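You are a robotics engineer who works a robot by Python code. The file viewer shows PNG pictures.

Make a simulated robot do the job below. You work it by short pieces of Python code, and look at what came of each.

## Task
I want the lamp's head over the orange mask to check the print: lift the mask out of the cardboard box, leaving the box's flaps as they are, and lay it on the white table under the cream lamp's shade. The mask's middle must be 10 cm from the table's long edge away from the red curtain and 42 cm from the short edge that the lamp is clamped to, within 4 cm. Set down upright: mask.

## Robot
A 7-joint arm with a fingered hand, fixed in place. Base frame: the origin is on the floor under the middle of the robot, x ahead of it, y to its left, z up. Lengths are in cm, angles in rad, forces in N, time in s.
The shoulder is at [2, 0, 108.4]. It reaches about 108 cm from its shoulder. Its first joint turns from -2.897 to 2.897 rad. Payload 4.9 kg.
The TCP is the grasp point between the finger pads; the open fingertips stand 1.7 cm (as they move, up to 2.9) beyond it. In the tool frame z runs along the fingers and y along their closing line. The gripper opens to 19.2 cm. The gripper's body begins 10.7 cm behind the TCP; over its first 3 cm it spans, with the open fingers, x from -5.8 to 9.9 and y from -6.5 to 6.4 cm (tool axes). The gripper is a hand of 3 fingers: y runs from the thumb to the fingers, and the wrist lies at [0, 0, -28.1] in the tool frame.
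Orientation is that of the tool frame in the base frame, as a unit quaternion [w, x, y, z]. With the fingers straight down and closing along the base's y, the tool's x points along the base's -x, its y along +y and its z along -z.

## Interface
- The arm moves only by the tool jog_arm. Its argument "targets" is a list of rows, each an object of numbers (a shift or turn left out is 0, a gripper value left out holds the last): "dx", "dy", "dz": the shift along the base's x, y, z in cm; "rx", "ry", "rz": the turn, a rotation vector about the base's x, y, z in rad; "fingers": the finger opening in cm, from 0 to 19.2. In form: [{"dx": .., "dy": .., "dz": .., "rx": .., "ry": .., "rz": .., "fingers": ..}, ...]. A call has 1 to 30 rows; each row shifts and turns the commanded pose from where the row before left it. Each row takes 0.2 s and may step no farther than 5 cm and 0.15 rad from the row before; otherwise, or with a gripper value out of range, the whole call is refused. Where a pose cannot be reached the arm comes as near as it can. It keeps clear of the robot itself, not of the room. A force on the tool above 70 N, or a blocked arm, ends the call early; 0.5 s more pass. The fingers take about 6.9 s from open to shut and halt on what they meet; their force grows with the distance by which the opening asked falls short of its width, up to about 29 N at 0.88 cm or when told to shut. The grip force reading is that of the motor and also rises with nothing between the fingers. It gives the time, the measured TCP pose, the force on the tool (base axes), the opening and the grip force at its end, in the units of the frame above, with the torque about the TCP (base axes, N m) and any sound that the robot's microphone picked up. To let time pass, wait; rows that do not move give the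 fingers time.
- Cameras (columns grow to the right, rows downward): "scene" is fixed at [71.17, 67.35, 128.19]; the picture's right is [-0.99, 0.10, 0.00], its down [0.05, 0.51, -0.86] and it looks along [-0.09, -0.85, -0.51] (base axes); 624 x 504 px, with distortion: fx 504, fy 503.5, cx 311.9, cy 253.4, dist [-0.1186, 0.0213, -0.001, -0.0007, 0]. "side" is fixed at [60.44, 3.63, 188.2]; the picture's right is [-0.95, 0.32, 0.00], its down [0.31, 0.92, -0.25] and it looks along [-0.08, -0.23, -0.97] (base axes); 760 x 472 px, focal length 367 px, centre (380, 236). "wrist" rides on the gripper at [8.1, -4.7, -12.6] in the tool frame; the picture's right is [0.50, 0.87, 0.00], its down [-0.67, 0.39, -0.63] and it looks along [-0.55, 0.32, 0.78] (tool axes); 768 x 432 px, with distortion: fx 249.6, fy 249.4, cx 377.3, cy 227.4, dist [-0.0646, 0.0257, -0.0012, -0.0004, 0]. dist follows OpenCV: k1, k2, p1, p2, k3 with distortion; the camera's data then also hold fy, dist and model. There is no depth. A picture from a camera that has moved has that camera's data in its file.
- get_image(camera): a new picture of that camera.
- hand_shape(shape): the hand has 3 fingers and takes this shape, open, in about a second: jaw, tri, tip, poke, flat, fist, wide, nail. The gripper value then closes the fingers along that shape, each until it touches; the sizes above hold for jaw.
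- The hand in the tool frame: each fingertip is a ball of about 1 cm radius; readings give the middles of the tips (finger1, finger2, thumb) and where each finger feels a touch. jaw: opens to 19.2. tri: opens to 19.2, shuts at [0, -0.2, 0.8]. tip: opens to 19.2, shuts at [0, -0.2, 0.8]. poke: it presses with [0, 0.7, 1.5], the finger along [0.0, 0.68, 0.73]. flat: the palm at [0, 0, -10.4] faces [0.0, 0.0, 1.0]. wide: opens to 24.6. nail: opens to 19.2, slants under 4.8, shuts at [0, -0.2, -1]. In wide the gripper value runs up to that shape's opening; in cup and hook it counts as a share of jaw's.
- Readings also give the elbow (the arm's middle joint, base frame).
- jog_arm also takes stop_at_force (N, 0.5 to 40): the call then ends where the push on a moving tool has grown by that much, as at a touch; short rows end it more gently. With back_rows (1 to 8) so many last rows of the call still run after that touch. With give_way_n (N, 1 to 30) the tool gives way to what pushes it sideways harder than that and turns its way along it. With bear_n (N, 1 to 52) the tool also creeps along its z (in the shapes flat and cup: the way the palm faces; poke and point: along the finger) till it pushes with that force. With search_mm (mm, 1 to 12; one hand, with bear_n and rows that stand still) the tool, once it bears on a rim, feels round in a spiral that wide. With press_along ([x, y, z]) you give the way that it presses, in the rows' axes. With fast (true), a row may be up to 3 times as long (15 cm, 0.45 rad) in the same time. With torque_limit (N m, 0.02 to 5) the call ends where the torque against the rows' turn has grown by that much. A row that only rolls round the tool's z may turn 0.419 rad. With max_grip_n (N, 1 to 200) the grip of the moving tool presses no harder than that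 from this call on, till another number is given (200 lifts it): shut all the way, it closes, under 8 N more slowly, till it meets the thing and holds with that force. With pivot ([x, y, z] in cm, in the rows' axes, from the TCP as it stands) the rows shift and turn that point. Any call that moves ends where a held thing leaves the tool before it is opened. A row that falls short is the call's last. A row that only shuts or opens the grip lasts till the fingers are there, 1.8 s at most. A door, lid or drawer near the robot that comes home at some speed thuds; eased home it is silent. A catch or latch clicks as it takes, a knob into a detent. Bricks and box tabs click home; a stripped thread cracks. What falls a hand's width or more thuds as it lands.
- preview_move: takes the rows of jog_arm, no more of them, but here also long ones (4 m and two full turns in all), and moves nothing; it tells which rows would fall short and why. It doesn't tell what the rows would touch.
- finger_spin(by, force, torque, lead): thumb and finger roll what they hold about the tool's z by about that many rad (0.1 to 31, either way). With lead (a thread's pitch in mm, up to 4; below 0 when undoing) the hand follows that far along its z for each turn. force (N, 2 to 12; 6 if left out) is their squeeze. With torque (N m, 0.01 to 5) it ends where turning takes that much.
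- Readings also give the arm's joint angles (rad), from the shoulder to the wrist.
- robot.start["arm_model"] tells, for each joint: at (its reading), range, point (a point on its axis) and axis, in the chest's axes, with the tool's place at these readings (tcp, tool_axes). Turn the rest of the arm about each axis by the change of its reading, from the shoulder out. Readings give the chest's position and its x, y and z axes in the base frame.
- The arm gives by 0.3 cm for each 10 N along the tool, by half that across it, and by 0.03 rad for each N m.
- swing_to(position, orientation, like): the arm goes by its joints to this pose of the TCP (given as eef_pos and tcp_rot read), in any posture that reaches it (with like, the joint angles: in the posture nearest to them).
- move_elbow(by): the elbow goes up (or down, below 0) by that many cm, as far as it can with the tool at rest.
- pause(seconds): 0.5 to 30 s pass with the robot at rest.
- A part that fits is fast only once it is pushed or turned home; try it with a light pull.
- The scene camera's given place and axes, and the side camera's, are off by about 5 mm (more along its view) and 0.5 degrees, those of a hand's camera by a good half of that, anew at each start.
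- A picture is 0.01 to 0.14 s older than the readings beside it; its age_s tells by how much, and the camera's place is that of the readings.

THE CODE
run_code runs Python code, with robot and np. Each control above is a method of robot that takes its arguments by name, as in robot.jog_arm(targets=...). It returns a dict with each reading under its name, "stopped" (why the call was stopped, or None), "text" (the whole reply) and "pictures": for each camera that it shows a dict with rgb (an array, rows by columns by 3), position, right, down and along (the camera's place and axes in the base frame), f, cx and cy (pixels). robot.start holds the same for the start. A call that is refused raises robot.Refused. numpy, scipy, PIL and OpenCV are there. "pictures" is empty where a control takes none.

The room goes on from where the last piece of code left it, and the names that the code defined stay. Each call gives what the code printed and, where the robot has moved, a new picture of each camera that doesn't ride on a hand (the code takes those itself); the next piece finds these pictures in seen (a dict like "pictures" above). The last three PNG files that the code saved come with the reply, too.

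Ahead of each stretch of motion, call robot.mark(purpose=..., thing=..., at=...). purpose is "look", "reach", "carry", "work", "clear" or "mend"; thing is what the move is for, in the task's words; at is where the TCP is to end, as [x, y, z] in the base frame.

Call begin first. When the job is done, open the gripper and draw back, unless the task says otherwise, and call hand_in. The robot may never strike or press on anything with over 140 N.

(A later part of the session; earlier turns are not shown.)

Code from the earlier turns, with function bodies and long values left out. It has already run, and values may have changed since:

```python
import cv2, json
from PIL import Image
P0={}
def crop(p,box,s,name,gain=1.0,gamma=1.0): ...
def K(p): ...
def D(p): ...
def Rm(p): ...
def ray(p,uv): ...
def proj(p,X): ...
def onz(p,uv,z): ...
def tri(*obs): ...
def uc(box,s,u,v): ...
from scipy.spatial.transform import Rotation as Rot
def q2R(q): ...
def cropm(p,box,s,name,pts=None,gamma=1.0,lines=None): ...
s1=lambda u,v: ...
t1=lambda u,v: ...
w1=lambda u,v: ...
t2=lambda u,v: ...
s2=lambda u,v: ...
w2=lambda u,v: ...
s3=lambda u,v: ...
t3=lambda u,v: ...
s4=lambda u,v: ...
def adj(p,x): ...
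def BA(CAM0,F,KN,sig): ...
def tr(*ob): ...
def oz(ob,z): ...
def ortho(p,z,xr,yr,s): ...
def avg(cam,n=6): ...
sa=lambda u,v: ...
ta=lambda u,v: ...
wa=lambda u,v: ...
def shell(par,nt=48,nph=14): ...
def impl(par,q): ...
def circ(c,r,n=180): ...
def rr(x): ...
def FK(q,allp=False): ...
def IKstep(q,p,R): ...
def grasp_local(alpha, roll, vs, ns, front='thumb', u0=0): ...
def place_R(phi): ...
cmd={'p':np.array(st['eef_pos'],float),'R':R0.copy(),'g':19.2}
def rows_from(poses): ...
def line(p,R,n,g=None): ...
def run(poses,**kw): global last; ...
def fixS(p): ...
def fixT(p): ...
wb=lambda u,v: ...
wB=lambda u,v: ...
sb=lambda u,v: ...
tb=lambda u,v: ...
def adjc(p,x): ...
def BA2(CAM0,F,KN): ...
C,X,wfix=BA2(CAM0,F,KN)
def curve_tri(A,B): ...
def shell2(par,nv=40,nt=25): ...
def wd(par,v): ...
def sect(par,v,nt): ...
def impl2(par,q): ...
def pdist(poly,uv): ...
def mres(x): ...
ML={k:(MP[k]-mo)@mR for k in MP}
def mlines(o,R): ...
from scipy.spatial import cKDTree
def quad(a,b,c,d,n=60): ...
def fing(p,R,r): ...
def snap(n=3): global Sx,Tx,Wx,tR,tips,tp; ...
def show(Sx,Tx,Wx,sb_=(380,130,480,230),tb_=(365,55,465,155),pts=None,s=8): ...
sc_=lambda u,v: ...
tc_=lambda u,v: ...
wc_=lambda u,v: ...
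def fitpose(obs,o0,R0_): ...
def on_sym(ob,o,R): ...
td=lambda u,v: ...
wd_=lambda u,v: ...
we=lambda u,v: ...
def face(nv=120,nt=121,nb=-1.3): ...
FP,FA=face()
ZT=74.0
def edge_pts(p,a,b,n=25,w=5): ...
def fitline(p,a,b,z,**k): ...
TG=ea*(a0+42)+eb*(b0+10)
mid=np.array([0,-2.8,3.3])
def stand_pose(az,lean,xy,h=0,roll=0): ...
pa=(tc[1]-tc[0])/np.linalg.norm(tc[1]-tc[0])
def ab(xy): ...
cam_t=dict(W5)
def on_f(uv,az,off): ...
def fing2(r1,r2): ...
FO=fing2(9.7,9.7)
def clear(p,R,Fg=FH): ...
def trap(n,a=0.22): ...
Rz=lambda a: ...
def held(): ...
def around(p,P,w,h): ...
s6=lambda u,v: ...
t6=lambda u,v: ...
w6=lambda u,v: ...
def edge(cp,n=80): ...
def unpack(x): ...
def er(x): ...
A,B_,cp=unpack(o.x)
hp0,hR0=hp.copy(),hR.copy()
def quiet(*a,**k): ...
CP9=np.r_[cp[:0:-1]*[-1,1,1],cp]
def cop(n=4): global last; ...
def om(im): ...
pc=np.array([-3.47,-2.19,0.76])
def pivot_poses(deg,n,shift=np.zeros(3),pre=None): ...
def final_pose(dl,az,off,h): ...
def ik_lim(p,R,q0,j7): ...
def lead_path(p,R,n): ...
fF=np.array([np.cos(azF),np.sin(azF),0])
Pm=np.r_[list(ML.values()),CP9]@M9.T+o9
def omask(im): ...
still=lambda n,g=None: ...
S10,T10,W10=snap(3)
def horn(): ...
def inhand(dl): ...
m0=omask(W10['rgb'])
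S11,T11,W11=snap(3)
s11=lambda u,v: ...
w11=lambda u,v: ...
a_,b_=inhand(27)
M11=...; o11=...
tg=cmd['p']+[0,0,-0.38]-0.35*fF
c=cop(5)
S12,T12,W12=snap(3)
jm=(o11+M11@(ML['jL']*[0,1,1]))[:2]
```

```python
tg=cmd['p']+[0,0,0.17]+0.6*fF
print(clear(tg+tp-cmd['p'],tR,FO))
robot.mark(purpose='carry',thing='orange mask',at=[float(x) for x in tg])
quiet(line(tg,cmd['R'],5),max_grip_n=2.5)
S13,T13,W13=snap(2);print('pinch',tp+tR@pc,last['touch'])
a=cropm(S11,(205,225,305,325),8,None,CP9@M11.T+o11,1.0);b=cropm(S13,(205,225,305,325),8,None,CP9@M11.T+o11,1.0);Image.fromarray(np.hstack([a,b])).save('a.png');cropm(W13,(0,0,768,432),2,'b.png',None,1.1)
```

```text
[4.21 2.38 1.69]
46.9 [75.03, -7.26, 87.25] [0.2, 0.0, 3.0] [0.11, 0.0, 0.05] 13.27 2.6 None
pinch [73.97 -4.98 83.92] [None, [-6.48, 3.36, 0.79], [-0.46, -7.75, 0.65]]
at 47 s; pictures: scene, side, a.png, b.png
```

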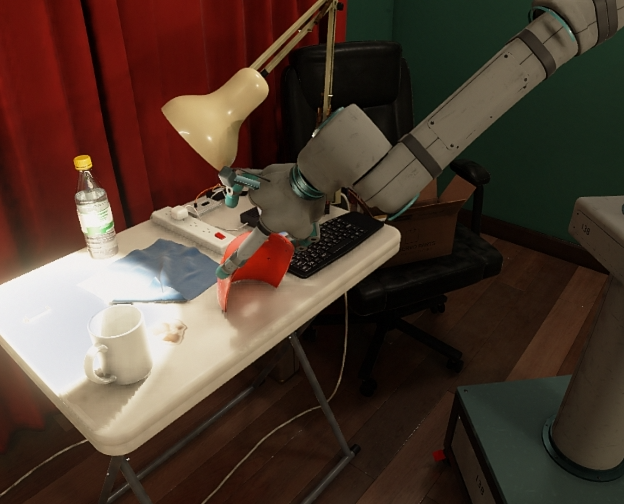

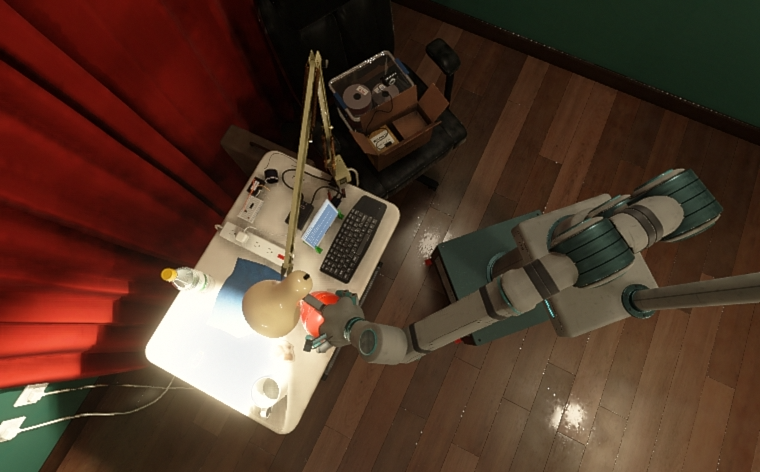

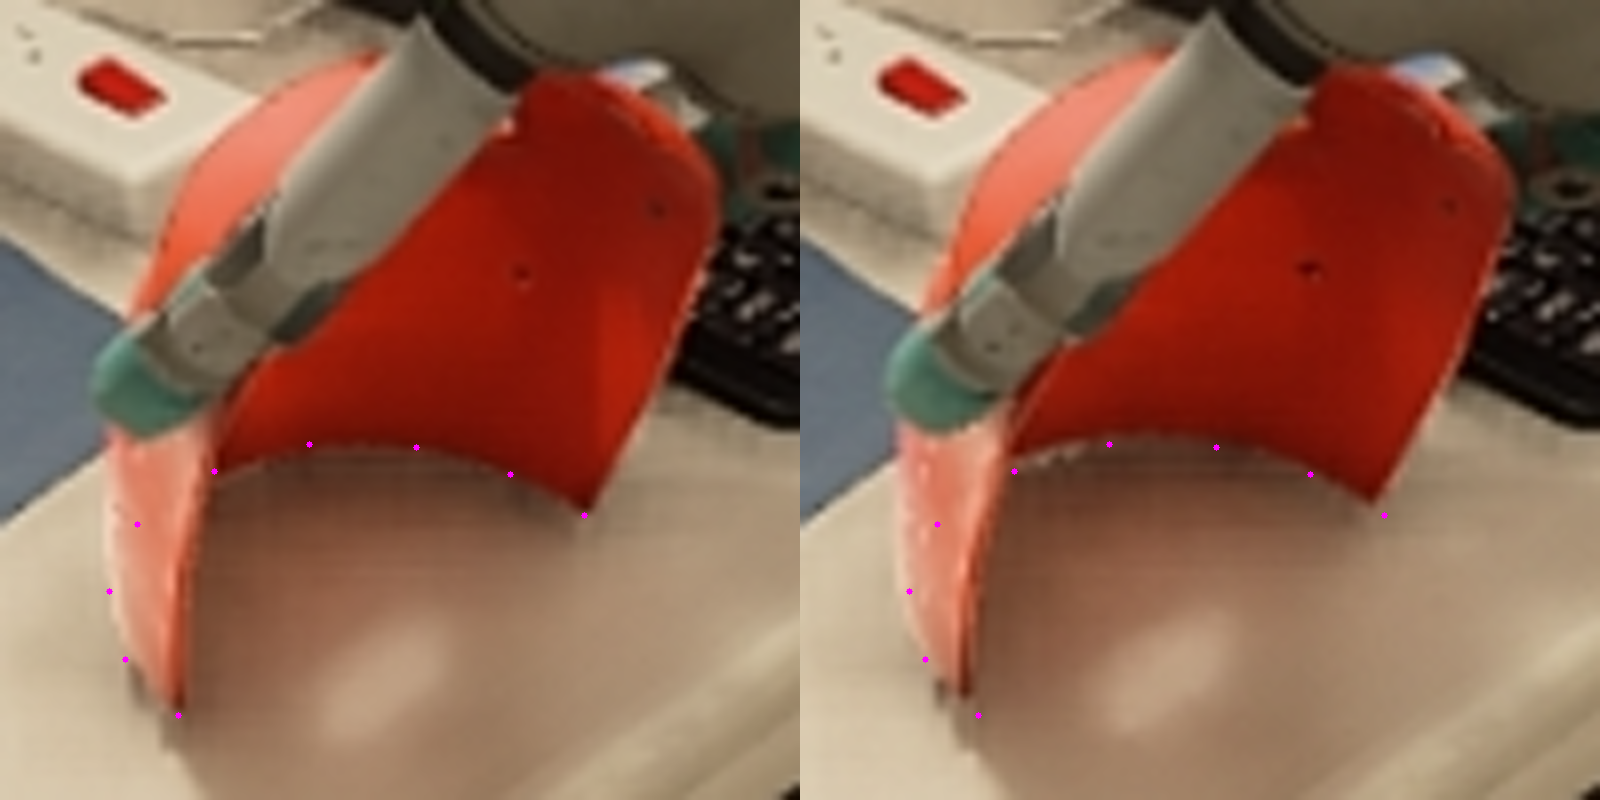

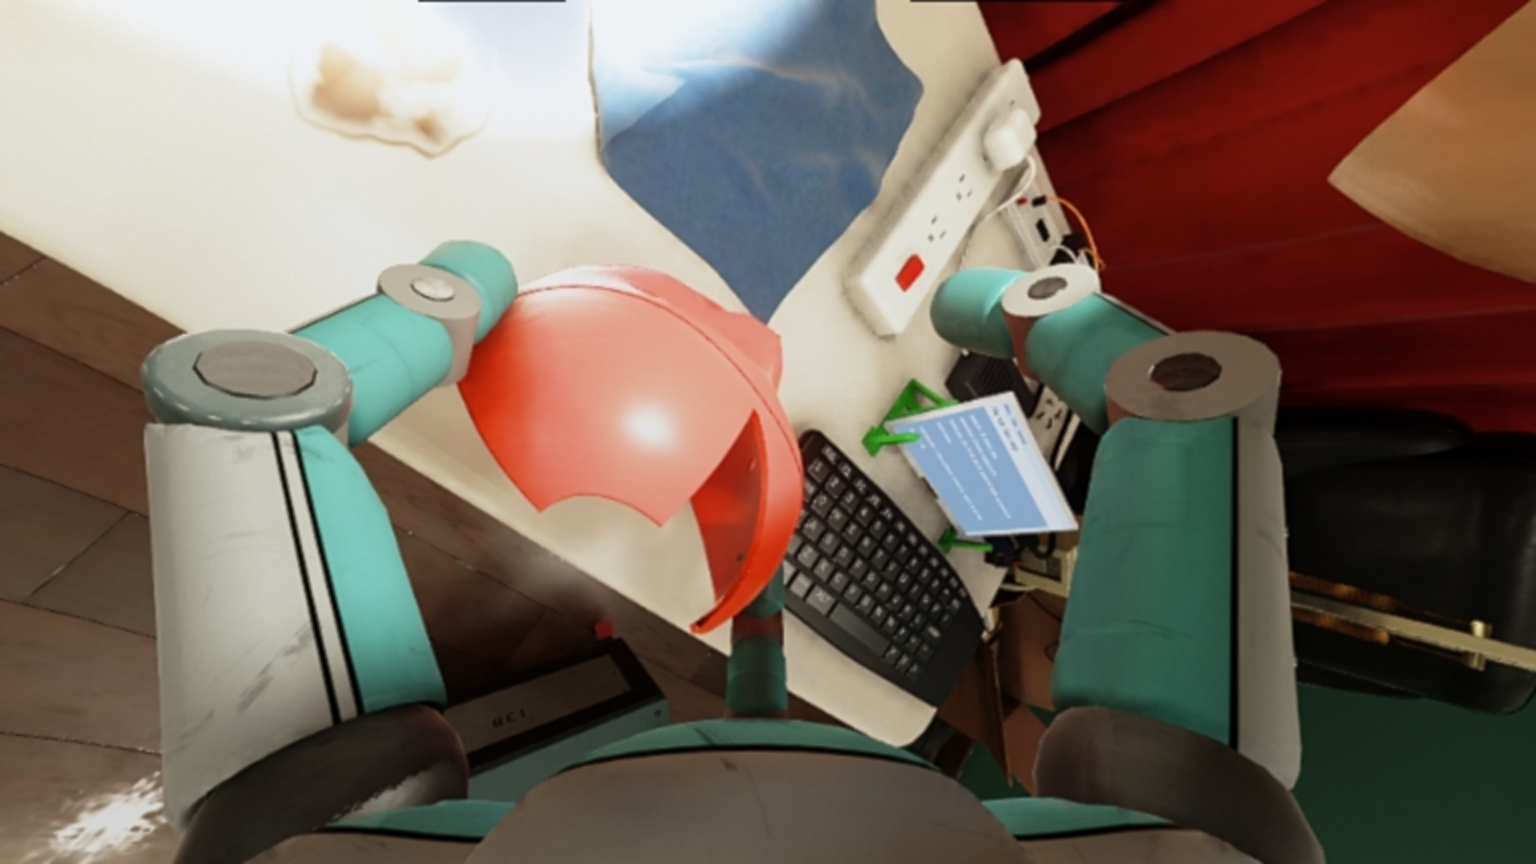

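```python
tg=cmd['p']+[0,0,0.1]+0.12*fF
robot.mark(purpose='clear',thing='orange mask',at=[float(x) for x in tg])
run([(tg,cmd['R'],None),(tg,cmd['R'],None),(tg,cmd['R'],18.0)])
S14,T14,W14=snap(3)
a=cropm(S13,(195,215,315,335),7,None,None,1.0);b=cropm(S14,(195,215,315,335),7,None,None,1.0);Image.fromarray(np.hstack([a,b])).save('a.png');cropm(W14,(0,0,768,432),2,'b.png',None,1.1)
```

```text
time: 48.6
eef_pos: [75.03, -7.33, 87.21]
tcp_rot: [0.203, 0.905, -0.201, 0.315]
ft_force: [0.4, -0.4, 0.1]
mean force: [-0.06, 0.14, 0.05]
ft_torque: [0.0, 0.02, 0.0]
gripper_width: 17.95
finger_force: 0.0
shape: jaw
fingertips: [[8.6, 5.0, 0.74], [-8.72, 5.01, 0.7], [0.07, -9.99, 0.8]]
joint angles: [-0.161, 0.14, 1.164, 0.974, -1.107, 0.684, 3.002]
elbow: [22.54, 3.16, 127.2]
joints allow a turn about the tool's z of: [0.175, -6.283]
chest position: [-0.01, -0.02, 108.33]
chest axes: [[1.0, 0.0001, -0.0001], [-0.0001, 1.0, 0.0], [0.0001, 0.0, 1.0]]
at 49 s; pictures: scene, side, a.png, b.png
```

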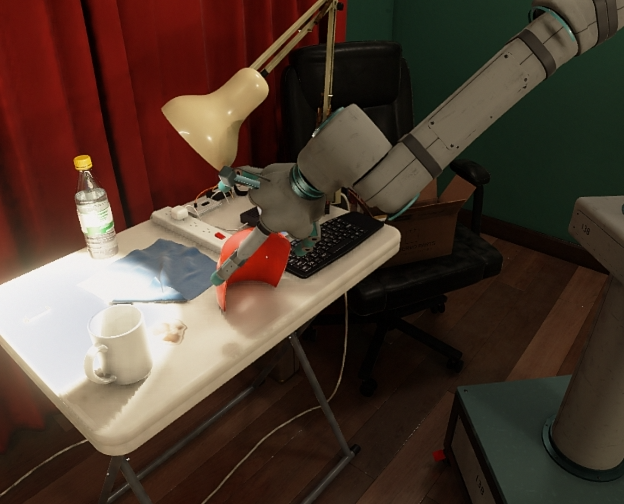

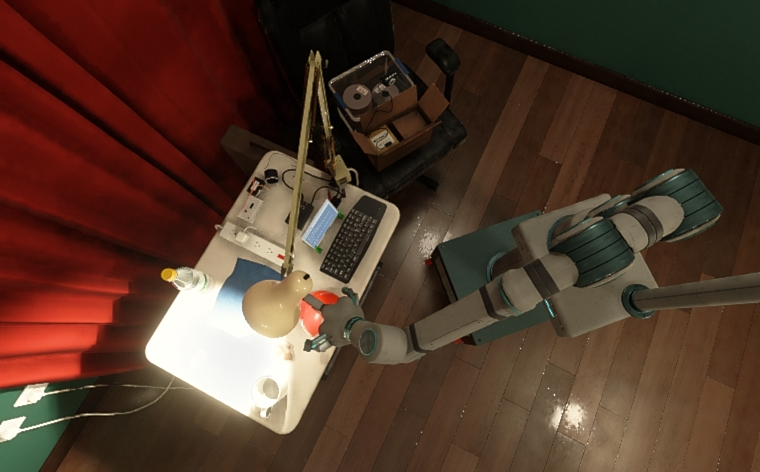

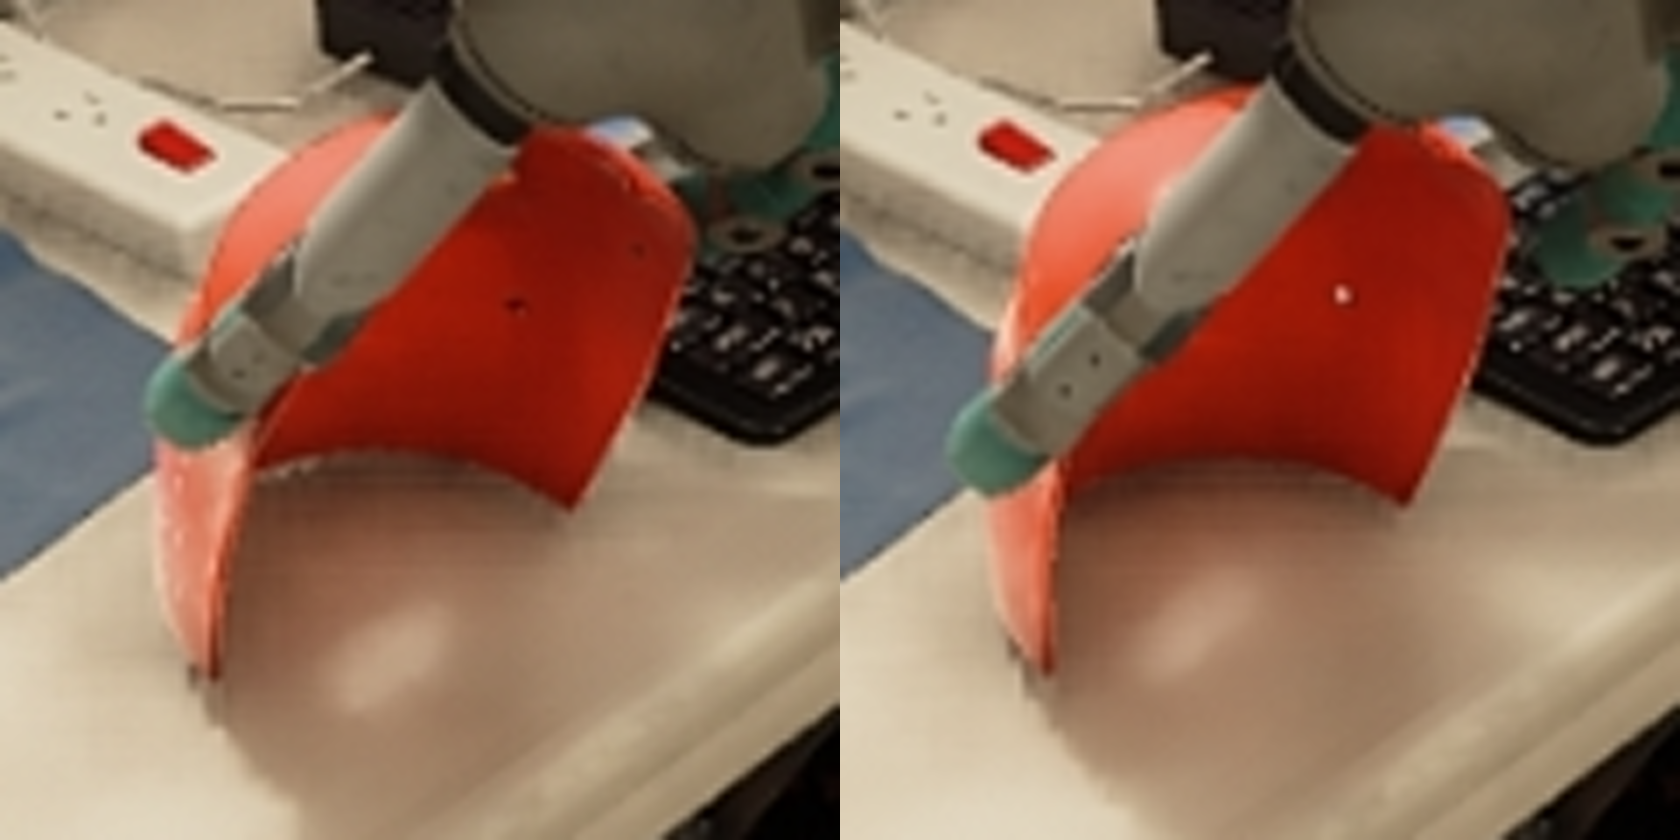

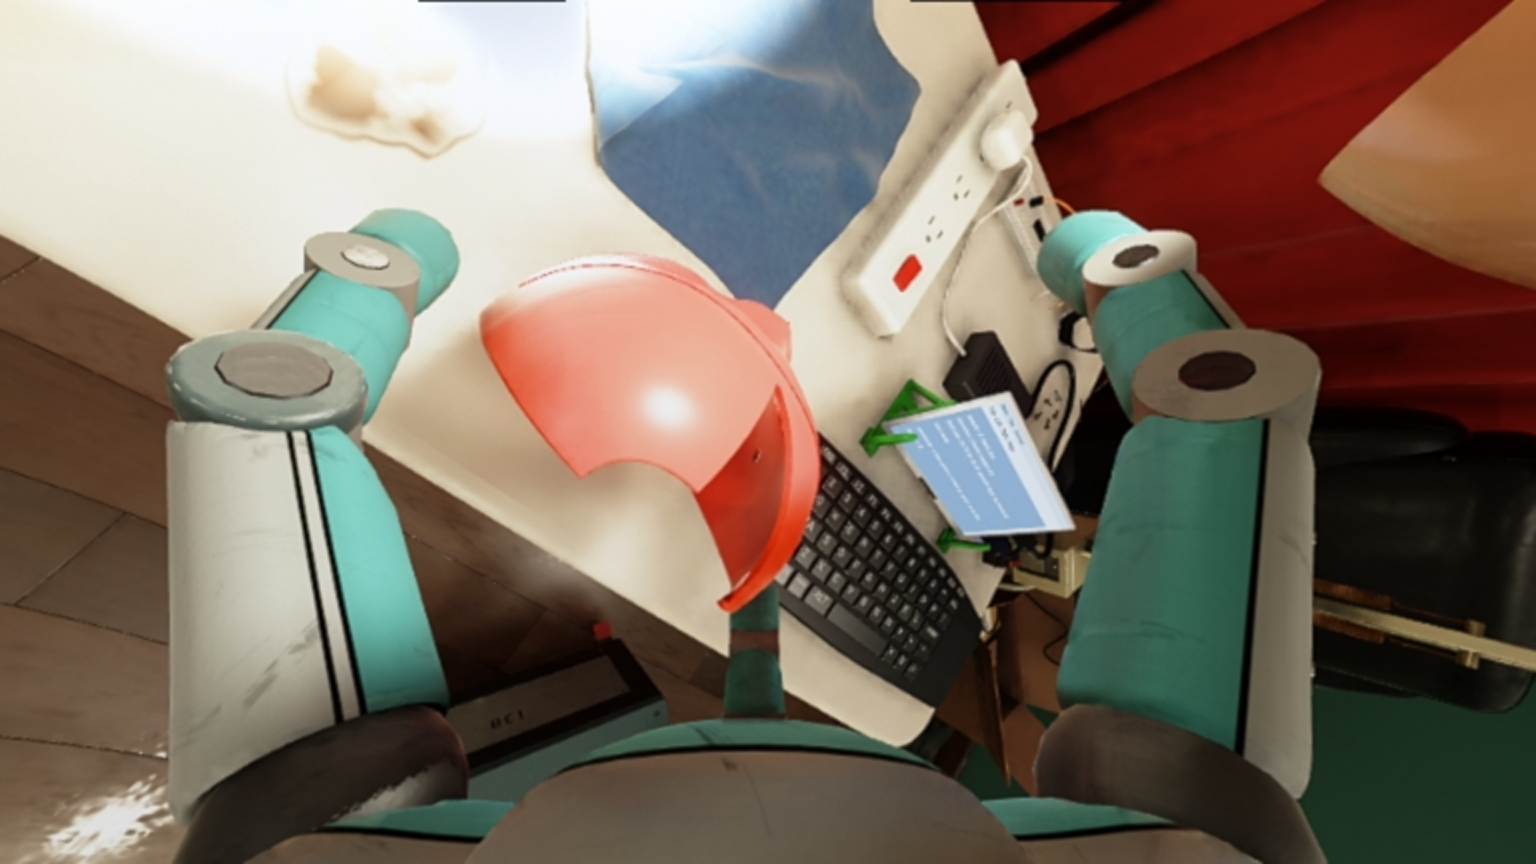

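```python
S15,T15,W15=snap(3);C['S15'],C['W15']=S15,W15
print('changed px',(omask(W15['rgb'])^omask(W14['rgb'])).sum())
s15=lambda u,v:('S15',uc((195,215),7,u-840,v));w15=lambda u,v:('W15',uc((0,0),2,u,v))
o15,M15=fitpose({'hA':[w15(700,494)],'hB':[w15(581,479)],'notch':[w15(779,384)],'hC':[w15(720,606)],'jL':[s15(1049,676)],'jR':[s15(1407,508)]},o11,M11)
print('lean',np.degrees(np.arctan2(M15[2,2],M15[2,1])),'roll',np.degrees(M15[2,0]),'mid',ab(o15+M15@mid),(CP9@M15.T+o15)[:,2])
mt=cKDTree(FP@M15.T+o15);FO=fing2(10,10);bias=tp-cmd['p']
def out_path(n=12,d=18,upz=4,unlean=10,yaw=0):
    out=[]
    for t in np.linspace(0,1,n+1)[1:]:
        s=t*t*(3-2*t);w=max(0,(s-0.25)/0.75)**1.5
        R=Rz(np.radians(yaw)*w)@cmd['R']@Rot.from_rotvec(pa*np.radians(unlean)*s).as_matrix()
        out.append((cmd['p']-fF*d*s+np.array([0,0,upz])*w,R,19.2 if s>0.3 else None))
    return out
ex=out_path()
for p,R,_ in ex: print(p,clear(p+bias,R,FO),(mt.query(FO@R.T+p+bias)[0].min()-1.2).round(1))
print(ik_lim(ex[-1][0],ex[-1][1],last['joint angles'],2.98));print(robot.preview_move(targets=rows_from(ex))['text'])
```

```text
changed px 261
rms 1.12 shift [ 0.58 -1.11 -0.09] turn [ 1.98 -0.4   0.18]
lean 27.574656292866184 roll -0.46951330560918175 mid [40.86 10.32] [73.93 73.8  73.77 73.74 73.84 73.7  73.7  73.71 73.84]
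[74.9  -6.98 87.34] [4.33 2.5  1.82] 0.7
[74.33 -6.18 87.34] [5.05 3.32 2.12] 1.3
[73.46 -4.99 87.34] [6.15 4.58 2.62] 2.3
[72.37 -3.49 87.35] [7.58 6.17 3.3 ] 3.9
[71.13 -1.79 87.62] [9.18 7.95 4.04] 4.0
[69.82  0.02 88.11] [10.92  9.84  4.91] 3.7
[68.51  1.82 88.75] [12.68 11.76  5.81] 4.0
[67.27  3.52 89.46] [14.36 13.61  6.77] 4.9
[66.18  5.02 90.16] [15.89 15.25  7.74] 6.2
[65.32  6.22 90.77] [17.12 16.57  8.6 ] 7.4
[64.74  7.01 91.19] [17.96 17.46  9.2 ] 8.2
[64.53  7.3  91.34] [18.26 17.78  9.44] 8.5
(array([-0.43, -0.05,  0.94,  1.37, -0.81,  0.8 ]), np.float64(0.0))
every row is in reach
fingertips at the last pose, as now bent (base frame): [[69.4, 0.0, 96.1], [55.7, 5.1, 86.9], [69.3, 15.7, 88.9]]
at 49 s; pictures: scene, side
```

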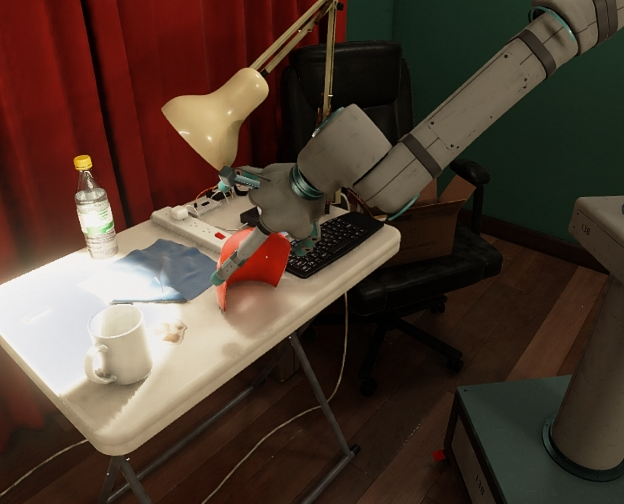

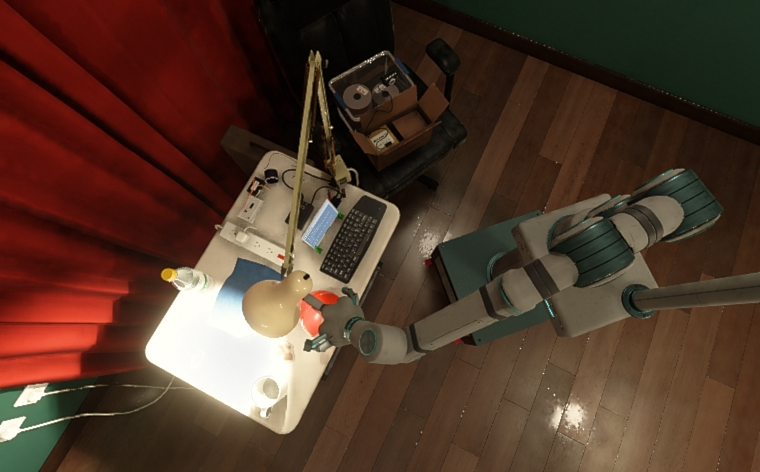

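```python
ex=out_path(14,25,6,13)
print(min(clear(p+bias,R,FO).min() for p,R,_ in ex),[(mt.query(FO@R.T+p+bias)[0].min()-1.2).round(1).item() for p,R,_ in ex])
pv=robot.preview_move(targets=rows_from(ex))['text'];print(pv);assert pv.startswith('every row')
robot.mark(purpose='clear',thing='orange mask',at=[float(x) for x in ex[-1][0]])
run(ex,max_grip_n=200)
S16,T16,W16=snap(4)
t=np.linspace(0,2*np.pi,40);circle=np.c_[TG[0]+4*np.cos(t),TG[1]+4*np.sin(t),np.full(40,ZT)]
Pm=np.r_[list(ML.values())]@M15.T+o15
a=cropm(S16,(180,190,330,340),5,None,Pm,1.0,[circle]);b=cropm(T16,(240,235,390,385),5,None,Pm,1.0,[circle+[0,0,7.5]]);Image.fromarray(np.hstack([a,b])).save('a.png')
g=lambda im:cv2.cvtColor(im,cv2.COLOR_RGB2GRAY)
def ov(a,b): return {'rgb':np.dstack([g(a),g(b),g(b)])}
cropm(ov(P0['side']['rgb'],T16['rgb']),(130,30,490,450),3,'b.png',None,0.6)
cropm(ov(P0['scene']['rgb'],S16['rgb']),(0,0,520,420),2,'c.png',None,0.6)
```

```text
1.8253602354515701 [0.8, 1.3, 2.4, 4.1, 3.6, 3.3, 3.9, 5.5, 7.7, 9.6, 11.3, 12.7, 13.7, 14.0]
every row is in reach
fingertips at the last pose, as now bent (base frame): [[65.5, 5.5, 97.7], [51.5, 10.9, 89.1], [65.1, 21.4, 91.1]]
time: 51.7
eef_pos: [60.4, 12.99, 92.97]
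tcp_rot: [0.133, 0.941, -0.201, 0.236]
ft_force: [0.1, -0.5, 0.1]
ft_torque: [0.0, 0.03, 0.03]
gripper_width: 19.11
finger_force: 0.1
shape: jaw
fingertips: [[9.16, 5.32, 0.81], [-9.22, 5.3, 0.66], [0.01, -10.61, 0.76]]
joint angles: [-0.546, -0.211, 1.114, 1.272, -0.679, 0.913, 2.946]
elbow: [12.84, 6.96, 134.06]
joints allow a turn about the tool's z of: [0.0, -5.934]
chest position: [-0.02, -0.01, 108.33]
chest axes: [[1.0, 0.0001, -0.0001], [-0.0001, 1.0, -0.0001], [0.0001, 0.0001, 1.0]]
at 52 s; pictures: scene, side, a.png, b.png, c.png
```

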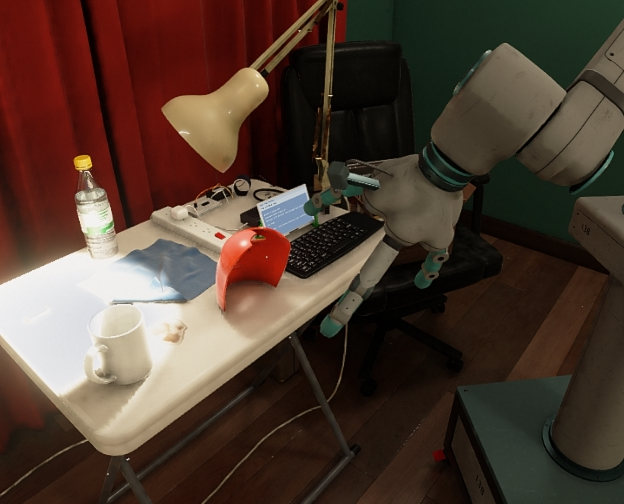

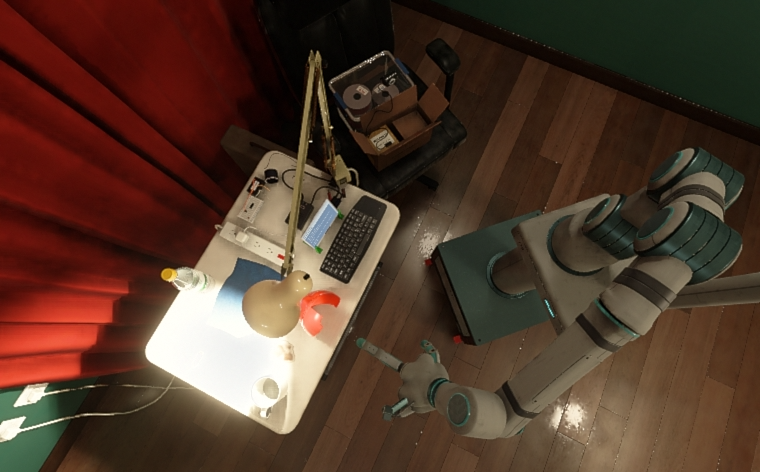

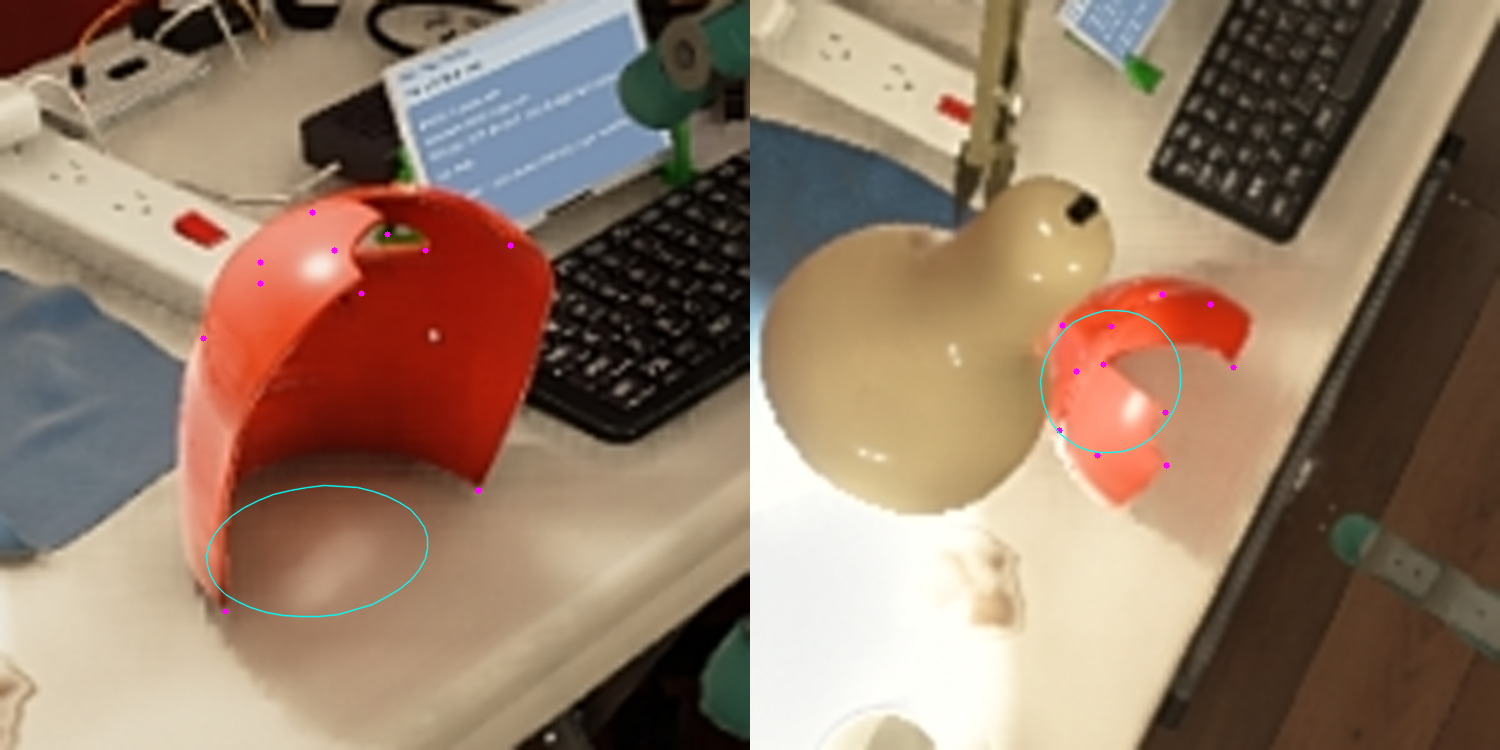

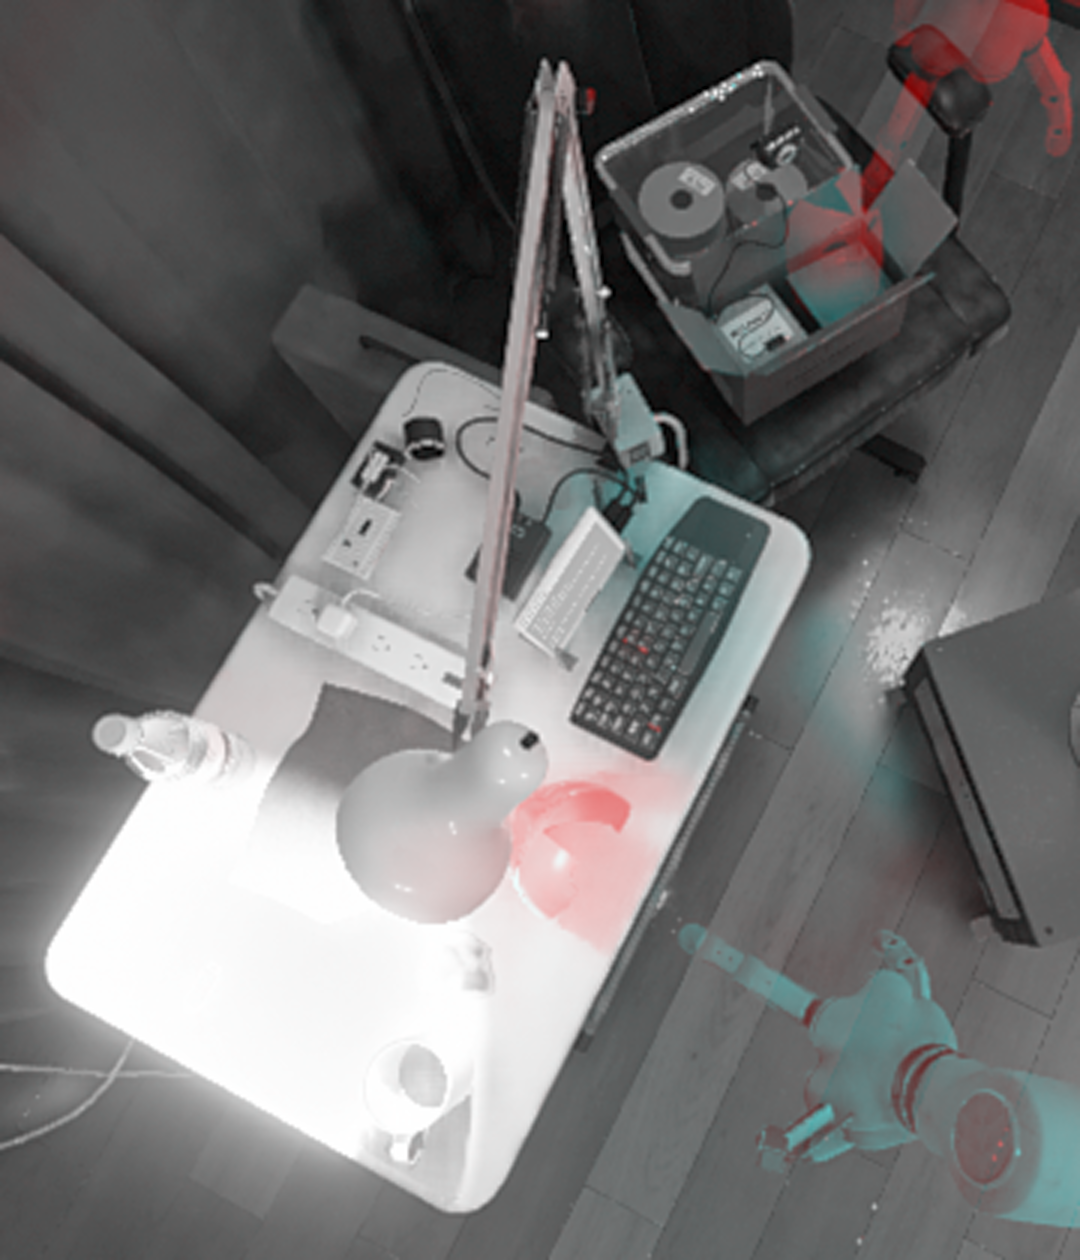

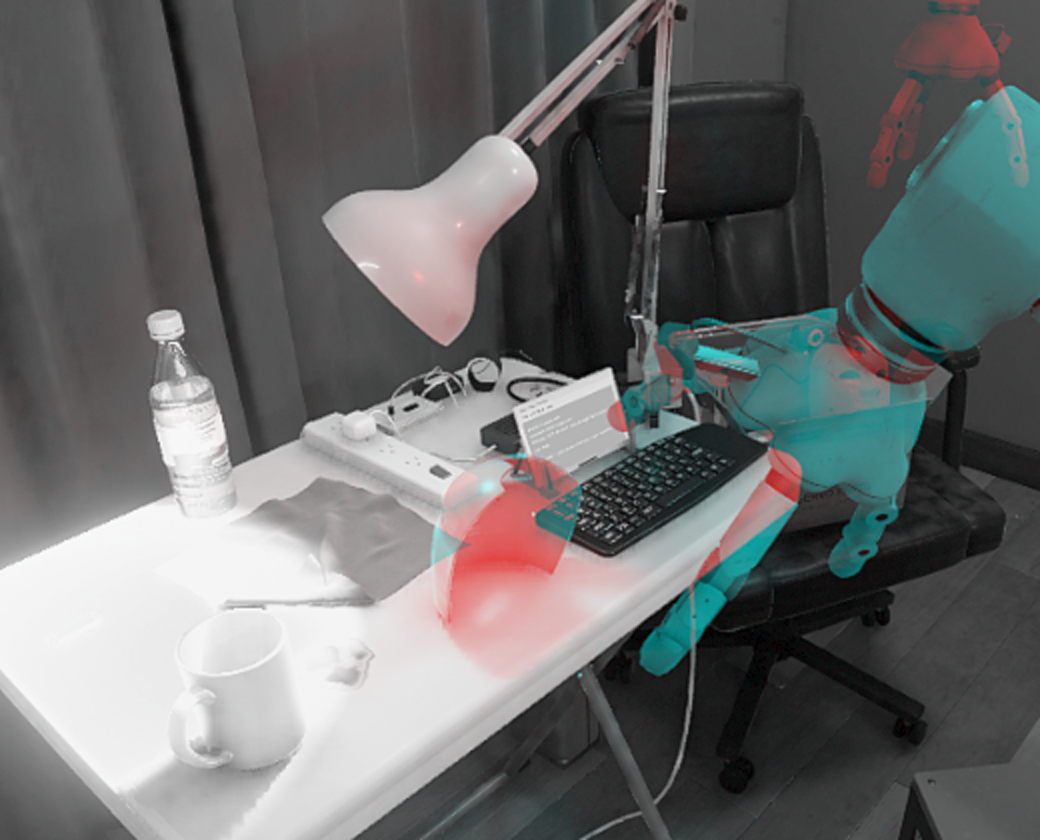

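Request:
hand_in()

```text
Handed in.
```

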